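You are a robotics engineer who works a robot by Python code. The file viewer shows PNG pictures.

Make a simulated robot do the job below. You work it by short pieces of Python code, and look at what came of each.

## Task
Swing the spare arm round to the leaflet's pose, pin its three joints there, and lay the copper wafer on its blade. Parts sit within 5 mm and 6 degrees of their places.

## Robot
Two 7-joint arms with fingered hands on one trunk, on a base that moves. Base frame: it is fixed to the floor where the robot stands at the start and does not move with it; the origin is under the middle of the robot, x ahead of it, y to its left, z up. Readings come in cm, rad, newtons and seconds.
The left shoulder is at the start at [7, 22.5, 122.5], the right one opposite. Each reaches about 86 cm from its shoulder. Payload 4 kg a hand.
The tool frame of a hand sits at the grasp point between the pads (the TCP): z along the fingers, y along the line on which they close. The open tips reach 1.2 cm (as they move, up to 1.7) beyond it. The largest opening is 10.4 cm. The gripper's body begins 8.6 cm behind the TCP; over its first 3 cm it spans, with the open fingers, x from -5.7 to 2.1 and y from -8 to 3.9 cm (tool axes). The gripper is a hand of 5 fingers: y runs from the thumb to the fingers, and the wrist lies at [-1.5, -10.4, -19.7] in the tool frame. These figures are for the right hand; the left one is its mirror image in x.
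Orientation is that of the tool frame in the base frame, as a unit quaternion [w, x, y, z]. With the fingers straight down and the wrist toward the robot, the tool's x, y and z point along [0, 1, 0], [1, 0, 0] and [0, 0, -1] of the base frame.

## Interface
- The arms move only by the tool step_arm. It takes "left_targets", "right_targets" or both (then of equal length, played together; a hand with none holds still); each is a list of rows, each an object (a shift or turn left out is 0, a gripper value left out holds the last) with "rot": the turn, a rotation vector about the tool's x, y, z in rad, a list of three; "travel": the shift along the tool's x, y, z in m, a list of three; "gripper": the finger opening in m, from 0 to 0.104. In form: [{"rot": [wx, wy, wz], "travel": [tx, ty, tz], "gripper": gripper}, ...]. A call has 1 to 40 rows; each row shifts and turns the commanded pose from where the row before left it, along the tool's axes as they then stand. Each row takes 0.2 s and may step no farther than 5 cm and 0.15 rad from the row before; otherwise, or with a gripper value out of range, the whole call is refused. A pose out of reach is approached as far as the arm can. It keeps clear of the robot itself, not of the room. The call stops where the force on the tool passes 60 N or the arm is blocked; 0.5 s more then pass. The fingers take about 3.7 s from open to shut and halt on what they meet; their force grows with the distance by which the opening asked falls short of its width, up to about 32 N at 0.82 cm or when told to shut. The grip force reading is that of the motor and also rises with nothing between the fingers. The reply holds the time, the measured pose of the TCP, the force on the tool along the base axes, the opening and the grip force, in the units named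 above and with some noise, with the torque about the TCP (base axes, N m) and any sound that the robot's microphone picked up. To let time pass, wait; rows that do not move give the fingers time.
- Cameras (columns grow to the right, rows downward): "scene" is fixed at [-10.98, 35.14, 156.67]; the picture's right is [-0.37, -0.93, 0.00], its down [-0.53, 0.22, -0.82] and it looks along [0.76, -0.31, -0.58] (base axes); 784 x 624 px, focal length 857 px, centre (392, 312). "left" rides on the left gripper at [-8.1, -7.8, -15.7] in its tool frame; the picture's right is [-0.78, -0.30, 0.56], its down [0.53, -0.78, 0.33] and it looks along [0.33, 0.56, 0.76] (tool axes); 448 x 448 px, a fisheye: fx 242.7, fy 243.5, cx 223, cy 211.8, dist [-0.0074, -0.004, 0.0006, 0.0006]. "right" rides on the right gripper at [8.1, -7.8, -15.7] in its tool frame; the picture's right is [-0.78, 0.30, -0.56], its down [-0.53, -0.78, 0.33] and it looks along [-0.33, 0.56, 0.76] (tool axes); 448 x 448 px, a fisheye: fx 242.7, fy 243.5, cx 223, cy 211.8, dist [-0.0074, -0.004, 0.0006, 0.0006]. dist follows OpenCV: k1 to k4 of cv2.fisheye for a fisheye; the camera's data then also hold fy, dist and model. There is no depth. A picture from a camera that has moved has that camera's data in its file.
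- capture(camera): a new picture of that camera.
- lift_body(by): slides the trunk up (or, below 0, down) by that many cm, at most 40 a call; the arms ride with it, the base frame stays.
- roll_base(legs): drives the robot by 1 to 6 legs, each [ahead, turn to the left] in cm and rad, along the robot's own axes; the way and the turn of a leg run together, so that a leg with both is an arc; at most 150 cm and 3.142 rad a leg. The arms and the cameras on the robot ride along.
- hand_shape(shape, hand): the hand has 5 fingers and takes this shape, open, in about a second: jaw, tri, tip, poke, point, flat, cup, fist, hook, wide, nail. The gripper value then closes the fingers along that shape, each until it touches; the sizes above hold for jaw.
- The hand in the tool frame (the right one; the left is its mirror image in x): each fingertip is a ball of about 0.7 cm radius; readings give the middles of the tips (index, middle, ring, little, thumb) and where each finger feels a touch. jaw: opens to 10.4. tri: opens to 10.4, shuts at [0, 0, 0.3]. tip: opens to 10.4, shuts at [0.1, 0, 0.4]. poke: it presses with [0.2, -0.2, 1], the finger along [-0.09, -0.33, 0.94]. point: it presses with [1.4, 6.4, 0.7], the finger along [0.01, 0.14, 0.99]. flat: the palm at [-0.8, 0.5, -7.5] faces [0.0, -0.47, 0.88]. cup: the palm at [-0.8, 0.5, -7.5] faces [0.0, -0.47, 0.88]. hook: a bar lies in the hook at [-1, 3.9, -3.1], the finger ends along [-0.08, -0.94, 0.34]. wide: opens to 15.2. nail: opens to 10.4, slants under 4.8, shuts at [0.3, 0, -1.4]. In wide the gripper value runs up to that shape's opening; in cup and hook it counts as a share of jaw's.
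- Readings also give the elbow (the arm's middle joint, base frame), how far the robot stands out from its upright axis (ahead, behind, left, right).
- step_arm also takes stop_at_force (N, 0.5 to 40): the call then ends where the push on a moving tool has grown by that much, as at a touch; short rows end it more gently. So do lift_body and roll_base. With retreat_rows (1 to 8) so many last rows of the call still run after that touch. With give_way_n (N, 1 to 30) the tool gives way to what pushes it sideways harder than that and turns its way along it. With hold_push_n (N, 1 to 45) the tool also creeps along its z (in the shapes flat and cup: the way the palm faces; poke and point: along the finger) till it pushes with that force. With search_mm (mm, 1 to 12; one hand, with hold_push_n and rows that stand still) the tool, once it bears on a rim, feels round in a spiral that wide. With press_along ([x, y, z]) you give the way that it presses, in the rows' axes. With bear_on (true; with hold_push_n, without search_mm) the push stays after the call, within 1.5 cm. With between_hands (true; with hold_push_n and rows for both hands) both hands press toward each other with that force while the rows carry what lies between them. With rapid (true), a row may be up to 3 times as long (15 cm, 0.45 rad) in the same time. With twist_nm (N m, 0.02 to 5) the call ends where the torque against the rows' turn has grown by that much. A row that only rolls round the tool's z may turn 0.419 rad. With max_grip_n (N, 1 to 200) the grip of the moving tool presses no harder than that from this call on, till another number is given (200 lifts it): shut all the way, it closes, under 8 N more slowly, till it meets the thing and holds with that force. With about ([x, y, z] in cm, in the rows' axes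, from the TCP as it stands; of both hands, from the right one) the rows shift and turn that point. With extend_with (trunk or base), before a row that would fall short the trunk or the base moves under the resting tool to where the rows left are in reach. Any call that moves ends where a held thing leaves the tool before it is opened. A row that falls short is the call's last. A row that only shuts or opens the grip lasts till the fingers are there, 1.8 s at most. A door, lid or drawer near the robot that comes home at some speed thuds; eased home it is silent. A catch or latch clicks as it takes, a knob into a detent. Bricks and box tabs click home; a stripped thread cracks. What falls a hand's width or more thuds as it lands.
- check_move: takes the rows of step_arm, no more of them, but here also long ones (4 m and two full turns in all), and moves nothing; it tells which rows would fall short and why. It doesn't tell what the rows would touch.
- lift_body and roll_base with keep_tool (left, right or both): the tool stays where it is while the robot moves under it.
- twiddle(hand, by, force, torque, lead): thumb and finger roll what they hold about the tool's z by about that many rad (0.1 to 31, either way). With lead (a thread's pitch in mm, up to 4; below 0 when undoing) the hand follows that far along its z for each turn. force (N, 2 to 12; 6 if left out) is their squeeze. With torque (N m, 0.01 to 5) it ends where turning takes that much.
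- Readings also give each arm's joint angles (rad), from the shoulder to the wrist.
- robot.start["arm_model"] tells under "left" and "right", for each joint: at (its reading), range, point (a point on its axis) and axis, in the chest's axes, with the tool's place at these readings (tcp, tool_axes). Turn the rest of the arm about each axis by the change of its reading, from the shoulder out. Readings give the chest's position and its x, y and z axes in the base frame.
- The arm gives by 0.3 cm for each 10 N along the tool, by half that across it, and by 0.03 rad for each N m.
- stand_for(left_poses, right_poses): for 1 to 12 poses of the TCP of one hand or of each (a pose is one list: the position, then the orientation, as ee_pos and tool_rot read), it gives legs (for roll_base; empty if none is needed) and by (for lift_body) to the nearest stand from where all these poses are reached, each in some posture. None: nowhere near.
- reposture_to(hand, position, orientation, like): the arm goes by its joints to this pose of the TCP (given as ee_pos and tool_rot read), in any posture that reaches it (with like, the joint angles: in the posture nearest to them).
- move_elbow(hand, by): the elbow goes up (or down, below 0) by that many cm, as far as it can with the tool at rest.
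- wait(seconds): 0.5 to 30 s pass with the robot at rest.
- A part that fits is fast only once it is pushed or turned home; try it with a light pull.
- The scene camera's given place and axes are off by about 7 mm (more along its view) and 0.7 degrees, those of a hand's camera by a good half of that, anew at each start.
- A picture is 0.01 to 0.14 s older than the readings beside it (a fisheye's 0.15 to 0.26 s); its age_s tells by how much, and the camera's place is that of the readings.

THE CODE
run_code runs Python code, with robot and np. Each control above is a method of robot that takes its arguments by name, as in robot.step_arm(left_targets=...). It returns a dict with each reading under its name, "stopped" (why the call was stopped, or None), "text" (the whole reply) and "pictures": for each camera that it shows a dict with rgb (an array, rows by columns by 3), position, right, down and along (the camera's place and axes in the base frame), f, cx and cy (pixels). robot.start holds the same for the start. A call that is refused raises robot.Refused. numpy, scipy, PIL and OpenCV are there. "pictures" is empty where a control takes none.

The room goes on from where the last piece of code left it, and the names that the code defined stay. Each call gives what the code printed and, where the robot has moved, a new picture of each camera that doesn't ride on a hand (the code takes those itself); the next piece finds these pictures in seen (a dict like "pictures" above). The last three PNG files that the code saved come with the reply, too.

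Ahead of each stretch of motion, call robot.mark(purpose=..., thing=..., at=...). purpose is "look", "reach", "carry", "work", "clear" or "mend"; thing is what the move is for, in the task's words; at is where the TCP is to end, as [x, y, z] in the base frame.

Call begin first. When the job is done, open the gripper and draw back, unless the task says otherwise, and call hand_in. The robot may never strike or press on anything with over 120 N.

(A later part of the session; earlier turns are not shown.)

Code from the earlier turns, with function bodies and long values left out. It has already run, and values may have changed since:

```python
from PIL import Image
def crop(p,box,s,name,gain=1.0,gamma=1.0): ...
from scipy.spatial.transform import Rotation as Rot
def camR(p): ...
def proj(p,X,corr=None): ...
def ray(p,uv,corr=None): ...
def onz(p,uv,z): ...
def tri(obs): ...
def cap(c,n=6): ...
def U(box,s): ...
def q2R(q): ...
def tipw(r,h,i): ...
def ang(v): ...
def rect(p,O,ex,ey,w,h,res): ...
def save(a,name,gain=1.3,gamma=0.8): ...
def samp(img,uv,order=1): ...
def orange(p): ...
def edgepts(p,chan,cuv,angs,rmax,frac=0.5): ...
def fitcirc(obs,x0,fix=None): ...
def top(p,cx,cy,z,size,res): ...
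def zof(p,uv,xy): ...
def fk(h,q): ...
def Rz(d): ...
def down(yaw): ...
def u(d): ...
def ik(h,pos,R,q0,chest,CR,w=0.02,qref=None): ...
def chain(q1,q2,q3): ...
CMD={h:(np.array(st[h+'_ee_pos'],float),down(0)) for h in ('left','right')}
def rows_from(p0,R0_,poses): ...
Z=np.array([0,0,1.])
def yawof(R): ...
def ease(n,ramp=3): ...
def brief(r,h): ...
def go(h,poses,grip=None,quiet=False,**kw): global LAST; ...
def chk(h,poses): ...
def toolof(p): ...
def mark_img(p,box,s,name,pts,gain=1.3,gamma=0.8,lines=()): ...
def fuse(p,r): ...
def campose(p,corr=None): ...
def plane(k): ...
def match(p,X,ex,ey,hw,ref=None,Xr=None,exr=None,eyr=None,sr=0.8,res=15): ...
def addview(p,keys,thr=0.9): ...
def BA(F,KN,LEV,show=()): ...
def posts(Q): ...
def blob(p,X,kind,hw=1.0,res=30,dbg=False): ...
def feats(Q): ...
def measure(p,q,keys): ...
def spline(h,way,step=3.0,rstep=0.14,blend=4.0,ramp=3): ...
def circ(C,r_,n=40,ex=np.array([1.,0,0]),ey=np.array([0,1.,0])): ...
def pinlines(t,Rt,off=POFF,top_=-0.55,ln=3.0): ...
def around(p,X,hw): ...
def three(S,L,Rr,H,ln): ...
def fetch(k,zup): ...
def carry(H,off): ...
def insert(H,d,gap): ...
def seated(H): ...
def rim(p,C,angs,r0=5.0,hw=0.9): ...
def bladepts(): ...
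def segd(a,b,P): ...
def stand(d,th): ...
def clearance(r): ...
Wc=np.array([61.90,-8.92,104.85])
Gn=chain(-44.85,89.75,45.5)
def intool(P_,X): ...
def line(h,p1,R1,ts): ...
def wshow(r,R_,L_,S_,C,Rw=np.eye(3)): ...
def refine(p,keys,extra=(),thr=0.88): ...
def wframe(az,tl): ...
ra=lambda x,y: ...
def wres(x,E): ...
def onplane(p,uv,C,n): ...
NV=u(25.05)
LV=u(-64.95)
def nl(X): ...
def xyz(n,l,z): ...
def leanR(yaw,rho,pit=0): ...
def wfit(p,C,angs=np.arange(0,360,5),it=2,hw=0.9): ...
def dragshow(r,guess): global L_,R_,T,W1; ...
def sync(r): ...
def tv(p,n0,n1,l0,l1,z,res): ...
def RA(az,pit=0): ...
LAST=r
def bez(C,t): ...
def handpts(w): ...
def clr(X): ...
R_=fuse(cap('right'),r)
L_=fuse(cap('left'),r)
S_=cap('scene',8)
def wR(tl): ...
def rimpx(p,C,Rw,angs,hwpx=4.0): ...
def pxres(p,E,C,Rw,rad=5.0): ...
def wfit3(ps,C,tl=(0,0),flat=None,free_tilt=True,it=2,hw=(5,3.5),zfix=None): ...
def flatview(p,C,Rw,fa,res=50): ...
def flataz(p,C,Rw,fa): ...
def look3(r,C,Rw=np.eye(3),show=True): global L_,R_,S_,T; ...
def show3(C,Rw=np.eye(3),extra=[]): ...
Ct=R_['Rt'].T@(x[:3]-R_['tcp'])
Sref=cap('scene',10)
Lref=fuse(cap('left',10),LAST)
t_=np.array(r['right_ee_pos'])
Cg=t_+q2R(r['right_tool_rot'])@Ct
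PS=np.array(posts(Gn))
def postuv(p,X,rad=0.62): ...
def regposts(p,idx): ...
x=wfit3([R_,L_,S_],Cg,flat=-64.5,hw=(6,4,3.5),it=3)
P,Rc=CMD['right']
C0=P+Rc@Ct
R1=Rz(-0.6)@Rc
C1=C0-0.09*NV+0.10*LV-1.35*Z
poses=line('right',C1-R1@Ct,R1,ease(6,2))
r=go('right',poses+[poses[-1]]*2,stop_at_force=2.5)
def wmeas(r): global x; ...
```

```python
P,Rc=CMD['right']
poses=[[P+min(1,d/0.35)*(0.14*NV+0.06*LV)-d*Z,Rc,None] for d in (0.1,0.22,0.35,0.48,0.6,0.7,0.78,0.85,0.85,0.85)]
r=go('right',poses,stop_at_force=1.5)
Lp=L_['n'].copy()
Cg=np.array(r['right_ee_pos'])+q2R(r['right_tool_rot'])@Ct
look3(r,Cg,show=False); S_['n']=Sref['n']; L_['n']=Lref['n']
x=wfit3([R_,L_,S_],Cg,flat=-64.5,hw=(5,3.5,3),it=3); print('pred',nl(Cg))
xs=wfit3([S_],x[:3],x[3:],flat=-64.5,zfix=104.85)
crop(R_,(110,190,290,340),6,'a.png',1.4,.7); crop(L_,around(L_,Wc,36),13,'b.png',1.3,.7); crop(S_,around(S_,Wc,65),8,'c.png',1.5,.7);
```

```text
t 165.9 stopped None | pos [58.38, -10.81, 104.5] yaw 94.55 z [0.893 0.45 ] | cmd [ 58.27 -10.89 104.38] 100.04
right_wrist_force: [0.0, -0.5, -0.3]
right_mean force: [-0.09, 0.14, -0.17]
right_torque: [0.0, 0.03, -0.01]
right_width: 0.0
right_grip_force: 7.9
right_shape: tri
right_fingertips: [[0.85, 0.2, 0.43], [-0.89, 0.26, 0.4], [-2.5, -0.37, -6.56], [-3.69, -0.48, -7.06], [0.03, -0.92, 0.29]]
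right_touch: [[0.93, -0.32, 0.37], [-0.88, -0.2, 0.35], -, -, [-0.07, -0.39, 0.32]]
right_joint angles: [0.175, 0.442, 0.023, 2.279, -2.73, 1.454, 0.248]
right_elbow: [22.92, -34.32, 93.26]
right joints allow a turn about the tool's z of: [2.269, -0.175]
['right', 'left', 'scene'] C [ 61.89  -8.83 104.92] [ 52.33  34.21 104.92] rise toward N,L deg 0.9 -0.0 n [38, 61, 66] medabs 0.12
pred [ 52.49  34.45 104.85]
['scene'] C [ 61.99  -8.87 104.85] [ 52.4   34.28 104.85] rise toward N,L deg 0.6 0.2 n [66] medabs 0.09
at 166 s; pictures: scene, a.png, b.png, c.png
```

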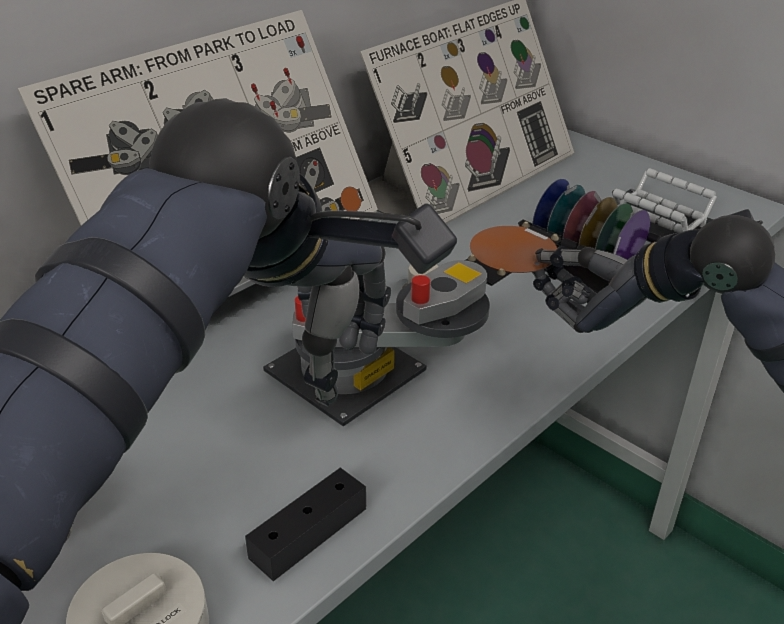

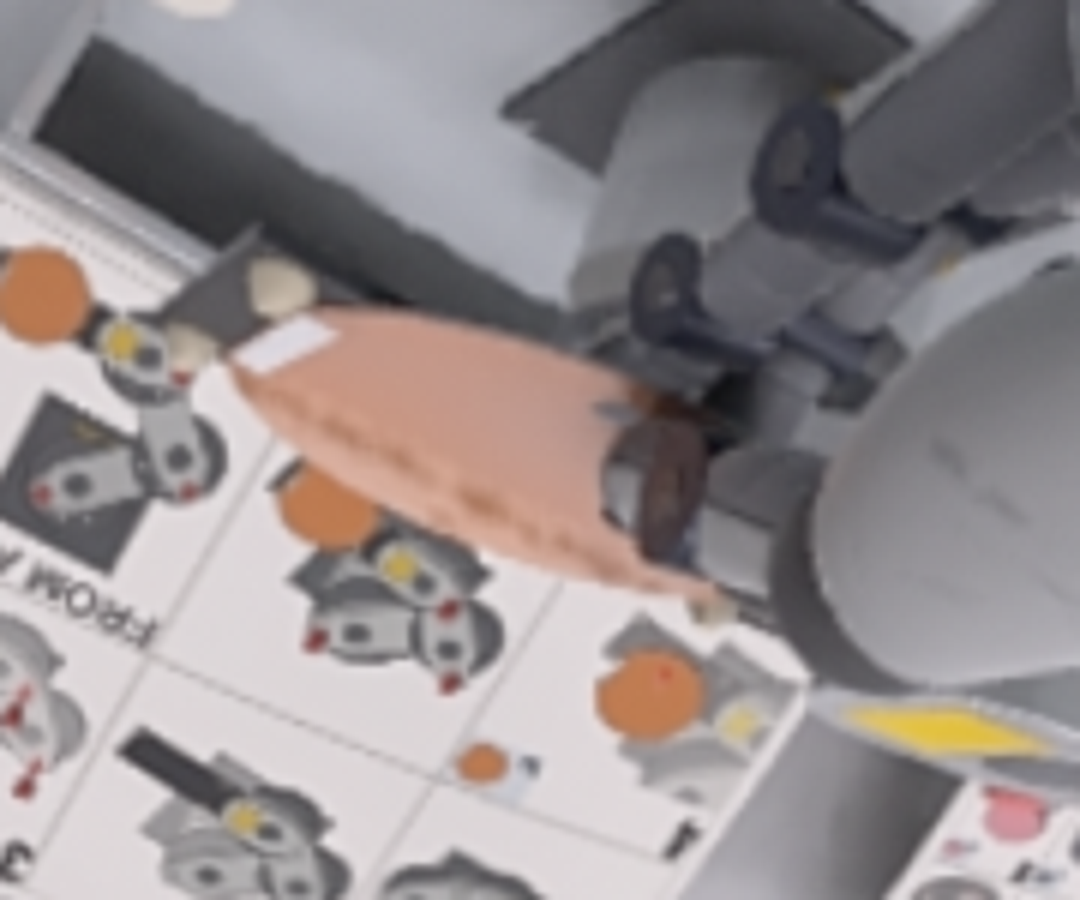

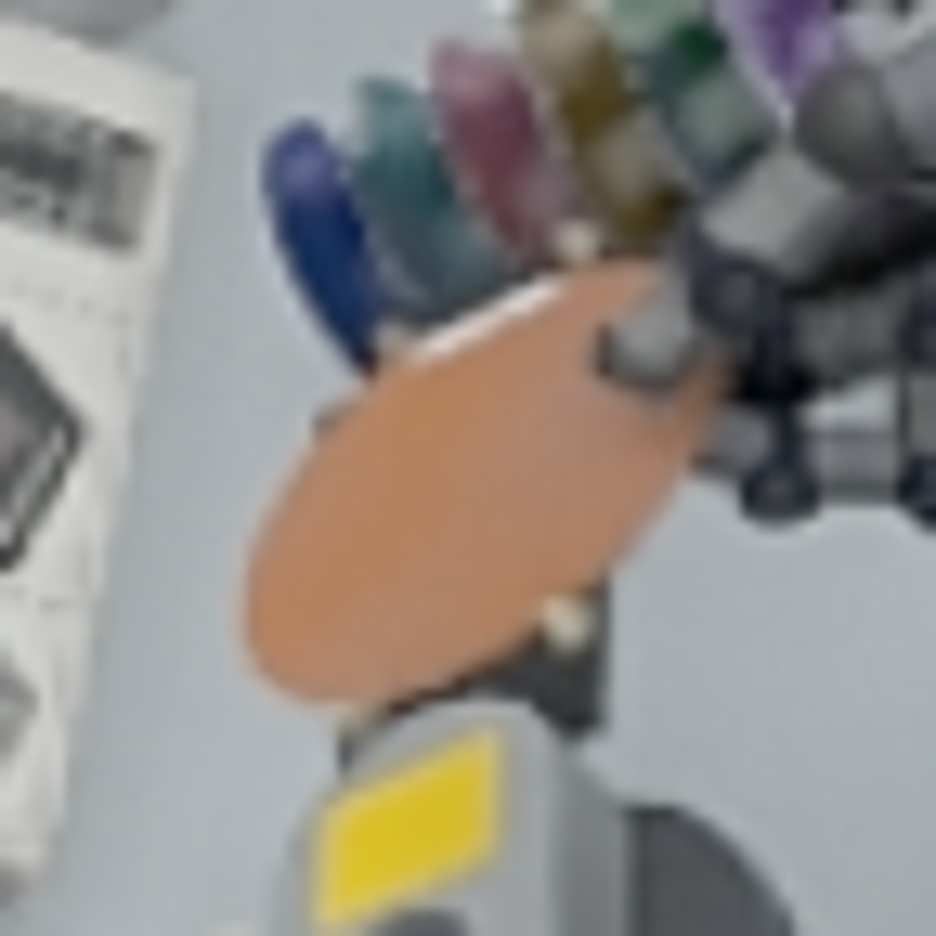

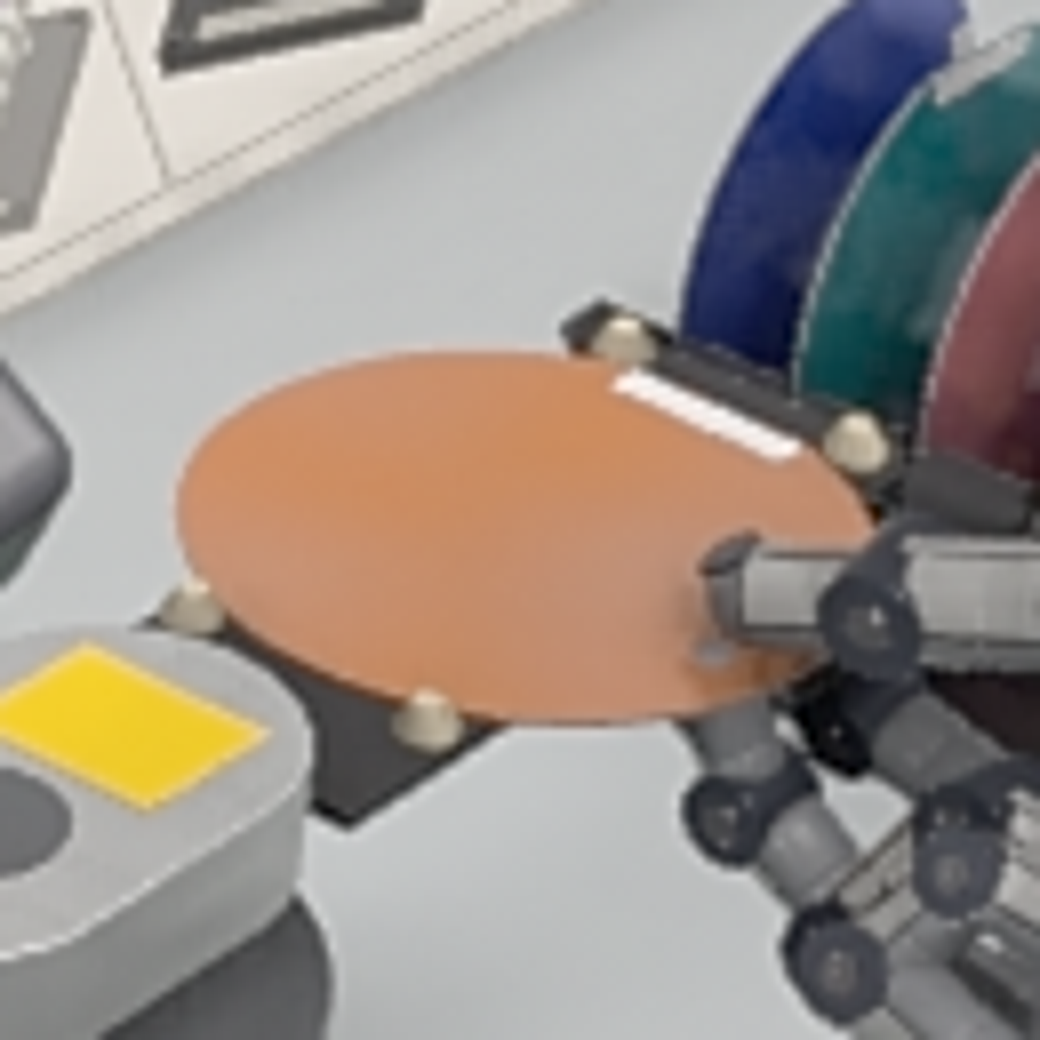

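```python
P,Rc=CMD['right']
Pend=P-9*NV+11*LV-2*Z
robot.mark(purpose='clear',thing='copper wafer',at=[float(v) for v in Pend])
r=go('right',[[P-0.08*Z,Rc,None],[P-0.1*Z,Rc,2.4]]+[[P-0.1*Z,Rc,None]]*5)
look3(r,Wc,show=False); S_['n']=Sref['n']; L_['n']=Lref['n']
x=wfit3([R_,L_,S_],Wc,flat=-64.5,hw=(5,3.5,3),it=3)
crop(R_,(110,190,290,340),6,'a.png',1.4,.7); crop(S_,around(S_,Wc,65),8,'c.png',1.5,.7)
P,Rc=CMD['right']; Rend=Rz(-10)@Rc; rv=Rot.from_matrix(Rc.T@Rend).as_rotvec()
ctrl=[P,P-5*NV,P-7.5*NV+3*LV-0.5*Z,Pend]
ret=[[bez(ctrl,t),Rc@Rot.from_rotvec(rv*t*t).as_matrix(),None] for t in ease(14,4)]
chk('right',ret)
ret2=[[bez(ctrl,t),Rc,None] for t in ease(14,4)]
chk('right',ret2)
```

```text
t 168.2 stopped None | pos [58.35, -10.73, 104.31] yaw 93.61 z [0.891 0.453] | cmd [ 58.27 -10.89 104.28] 100.04
right_wrist_force: [1.1, 0.1, -0.4]
right_mean force: [0.07, -0.03, -0.18]
right_torque: [0.01, -0.02, 0.0]
right_width: 2.45
right_grip_force: 0.1
right_shape: tri
right_fingertips: [[0.8, 1.91, 0.44], [-0.88, 1.9, 0.4], [-2.54, -0.75, -5.53], [-3.74, -0.79, -6.19], [-0.03, -1.95, 0.26]]
right_joint angles: [0.175, 0.44, 0.019, 2.276, -2.733, 1.449, 0.248]
right_elbow: [22.82, -34.02, 93.35]
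right joints allow a turn about the tool's z of: [2.269, -0.175]
['right', 'left', 'scene'] C [ 62.08  -8.86 104.82] [ 52.49  34.31 104.82] rise toward N,L deg 0.4 -0.1 n [45, 63, 65] medabs 0.13
14 every row is in reach
14 every row is in reach
at 168 s; pictures: scene, a.png, c.png
```

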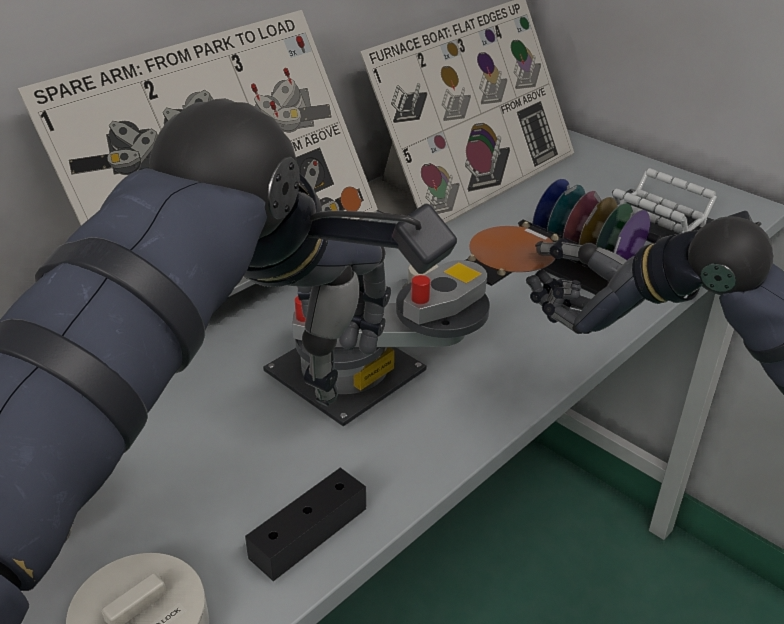

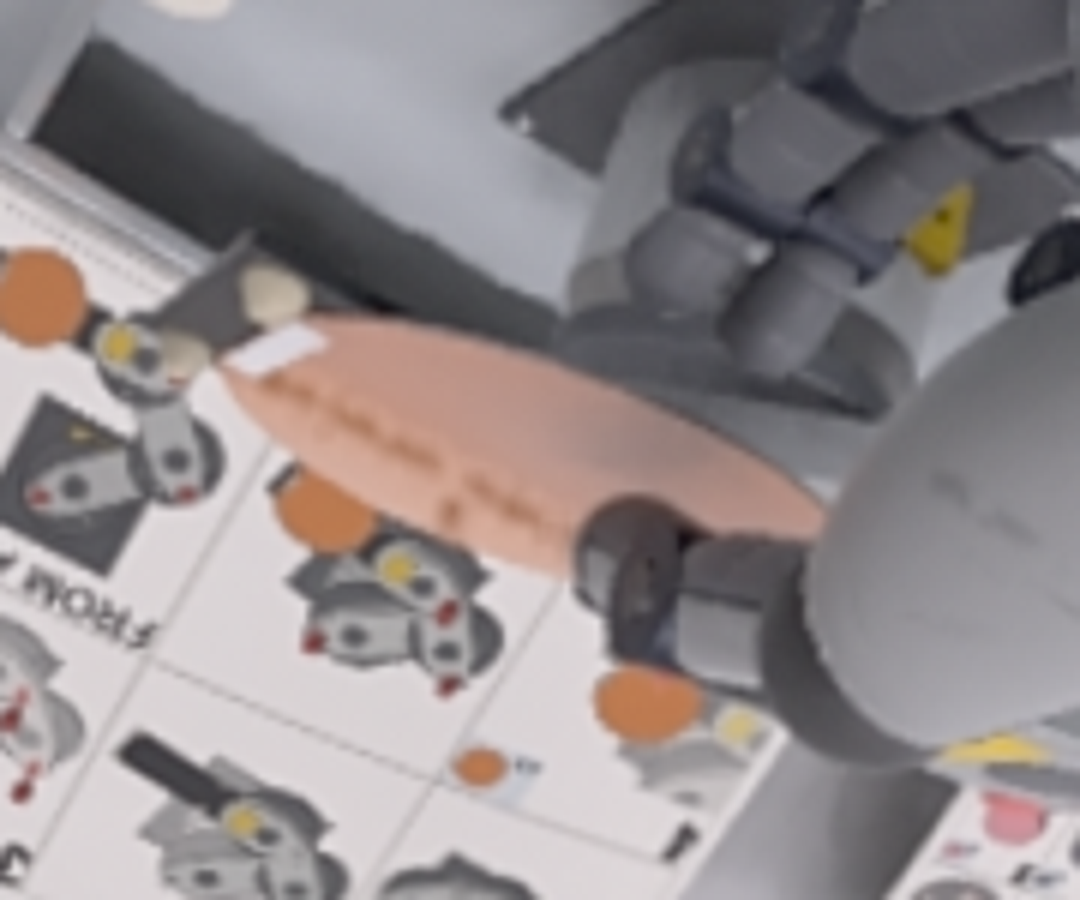

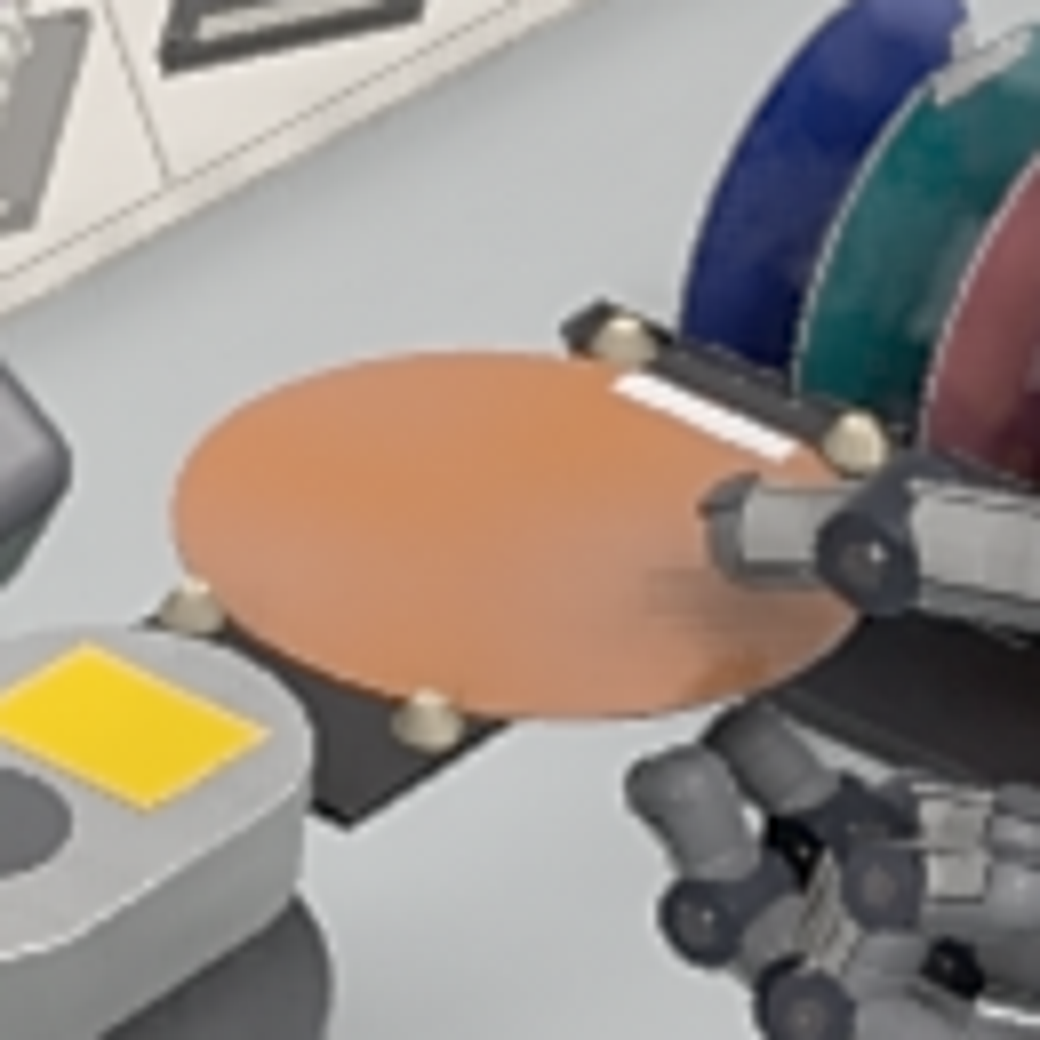

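```python
r=go('right',ret2+[ret2[-1]]*2,grip=8.0)
look3(r,Wc,show=False); S_['n']=Sref['n']; L_['n']=Lref['n']
regposts(R_,[0,2])
x=wfit3([R_,L_,S_],Wc,flat=-64.5,hw=(5,3.5,3),it=3); print('offset from nest',nl(x[:3]-Wc))
for p in (S_,L_,R_):
    xs=wfit3([p],x[:3],x[3:],flat=-64.5,zfix=x[2]); flataz(p,xs[:3],wR(xs[3:]),-64.5)
crop(S_,(250,170,700,440),2.6,'a.png',1.5,.7)
crop(R_,(0,0,448,448),2.4,'b.png',1.4,.7).rotate(200,Image.BICUBIC).save('b.png')
crop(L_,around(L_,xyz(57,22,103),75),7,'c.png',1.3,.7);
```

```text
t 171.5 stopped None | pos [54.8, -24.65, 102.2] yaw 95.41 z [0.89  0.455] | cmd [ 54.77 -24.67 102.38] 100.04
right_wrist_force: [-0.2, -0.2, -1.4]
right_mean force: [0.02, 0.06, 0.02]
right_torque: [0.01, 0.01, -0.02]
right_width: 8.06
right_grip_force: 0.1
right_shape: tri
right_fingertips: [[0.95, 4.75, 0.38], [-0.92, 4.71, 0.4], [-2.54, -0.75, -5.53], [-3.74, -0.79, -6.19], [0.03, -4.74, 0.31]]
right_joint angles: [-0.265, 0.531, 0.548, 2.339, -2.321, 1.272, -0.007]
right_elbow: [12.59, -42.44, 94.9]
right joints allow a turn about the tool's z of: [3.142, -0.524]
right post residual px [[-0.46, -0.86], [-3.63, -4.18]]
right ['p0', 'p2'] [ 0.211  0.333  0.078 -0.001  0.    -0.001] 4.4
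['right', 'left', 'scene'] C [ 61.9   -8.76 104.95] [ 52.37  34.15 104.95] rise toward N,L deg -0.0 0.1 n [0, 77, 77] medabs 0.08
offset from nest [ 0.06 -0.14  0.1 ]
['scene'] C [ 61.9   -8.76 104.95] [ 52.36  34.14 104.95] rise toward N,L deg -0.1 0.1 n [77] medabs 0.1
scene flat -65.2 width 37.5
['left'] C [ 61.89  -8.77 104.95] [ 52.36  34.15 104.95] rise toward N,L deg 0.2 -0.1 n [77] medabs 0.08
left flat -66.1 width 35.5
Traceback (most recent call last):
  File "code87", line 6, in <module>
    xs=wfit3([p],x[:3],x[3:],flat=-64.5,zfix=x[2]); flataz(p,xs[:3],wR(xs[3:]),-64.5)
  File "code77", line 23, in wfit3
    s=least_squares(f,x,loss='soft_l1',f_scale=0.3); s=least_squares(f,s.x,loss='cauchy',f_scale=0.4); x=s.x
  File "code77", line 22, in f
    def f(x): return np.r_[np.concatenate([pxres(p,E,x[:3],wR(x[3:])) for p,E in zip(ps,Es) if len(E)]),(x[3:]-tl)*(0.5 if free_tilt else 1e3),0 if zfix is None else (x[2]-zfix)*100]
                           ~~~~~~~~~~~~~~^^^^^^^^^^^^^^^^^^^^^^^^^^^^^^^^^^^^^^^^^^^^^^^^^^^^^^^^^^^^^^
ValueError: need at least one array to concatenate
at 172 s; pictures: scene
```

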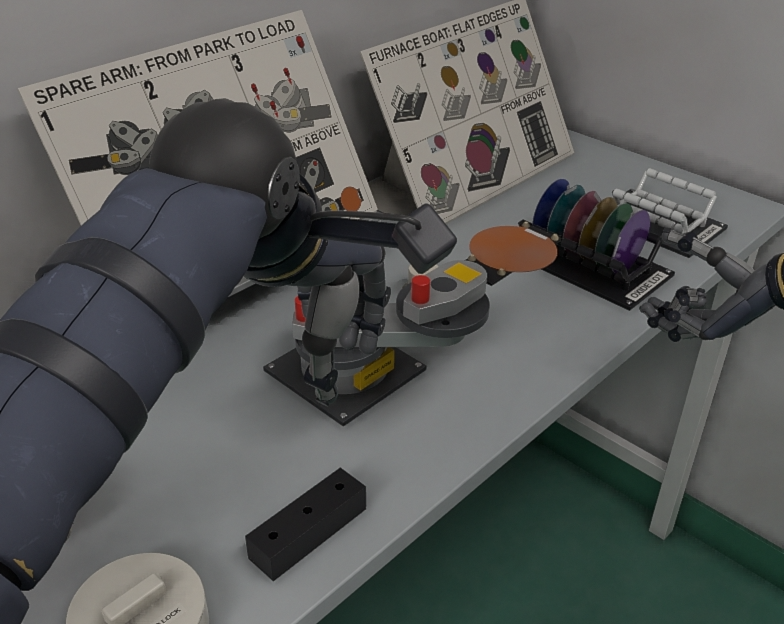

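```python
S_=cap('scene',10); L_=fuse(cap('left',10),LAST); R_=fuse(cap('right'),LAST)
crop(S_,(250,170,700,440),2.6,'a.png',1.5,.7)
crop(R_,(0,0,448,448),2.4,'b.png',1.4,.7).rotate(200,Image.BICUBIC).save('b.png')
crop(L_,around(L_,xyz(60,20,101),80),6.5,'c.png',1.3,.7);
```

```text
at 172 s; pictures: a.png, b.png, c.png
```

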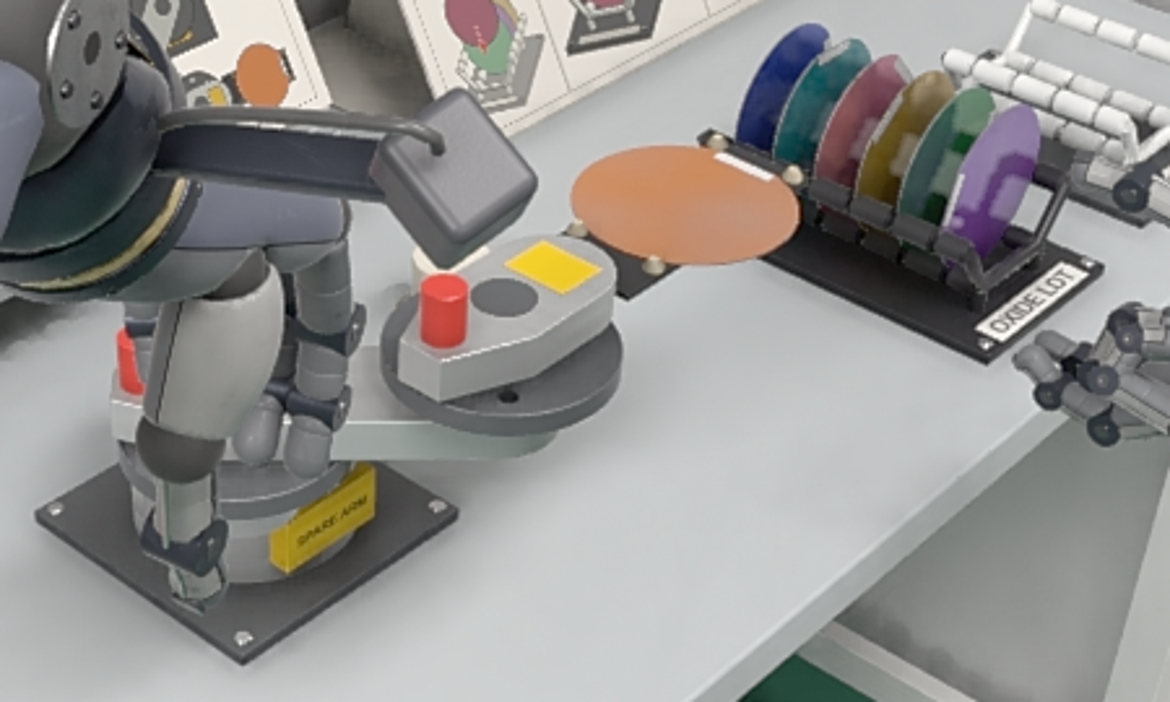

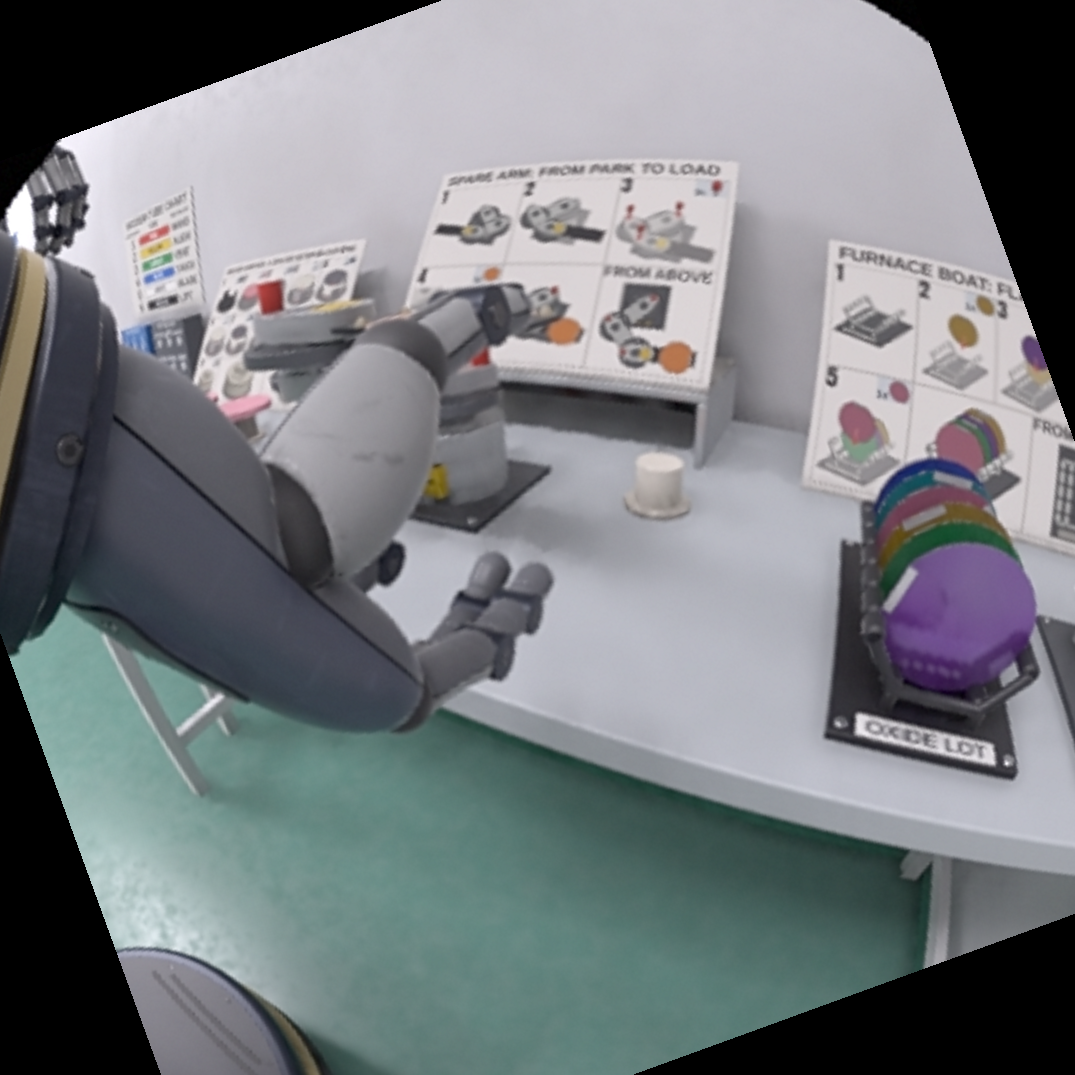

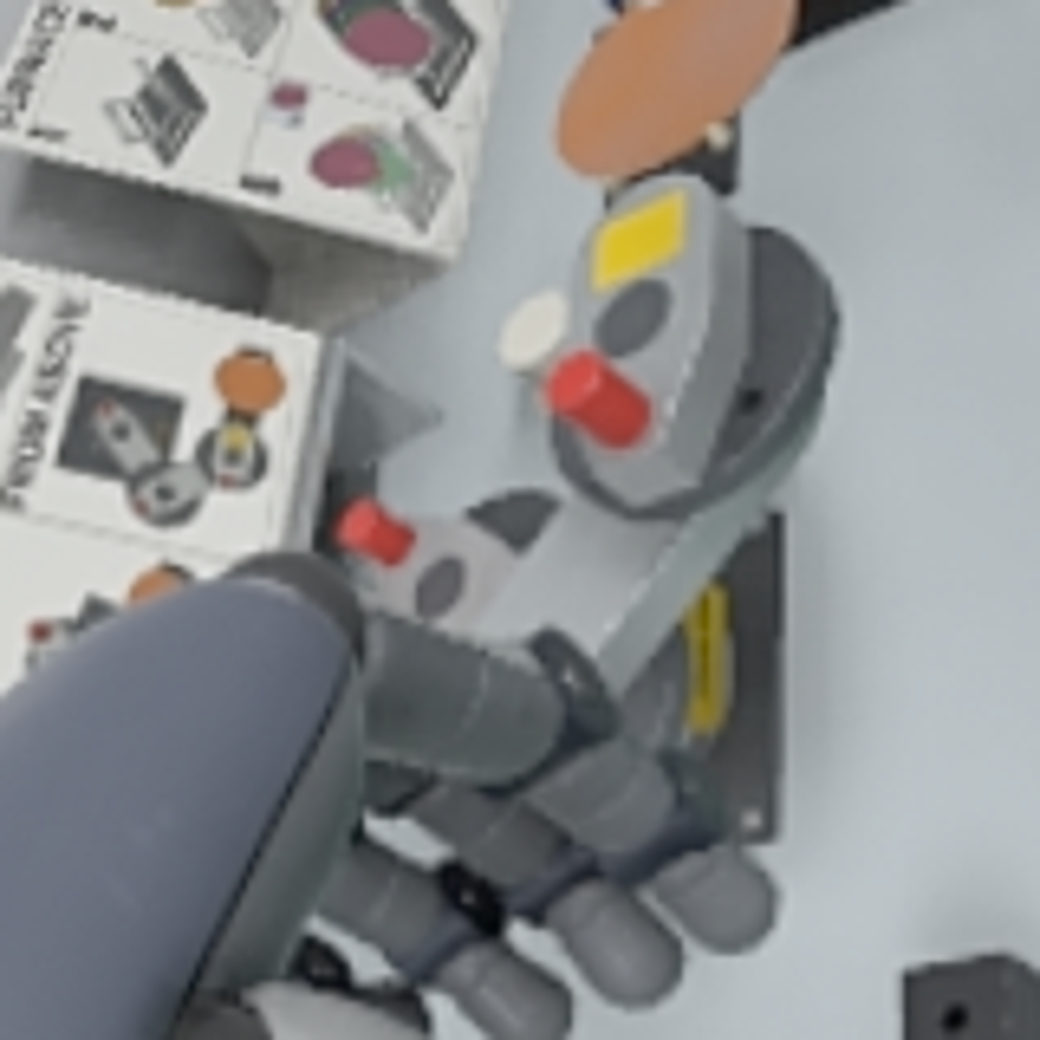

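Request:
hand_in()

```text
Handed in.
```

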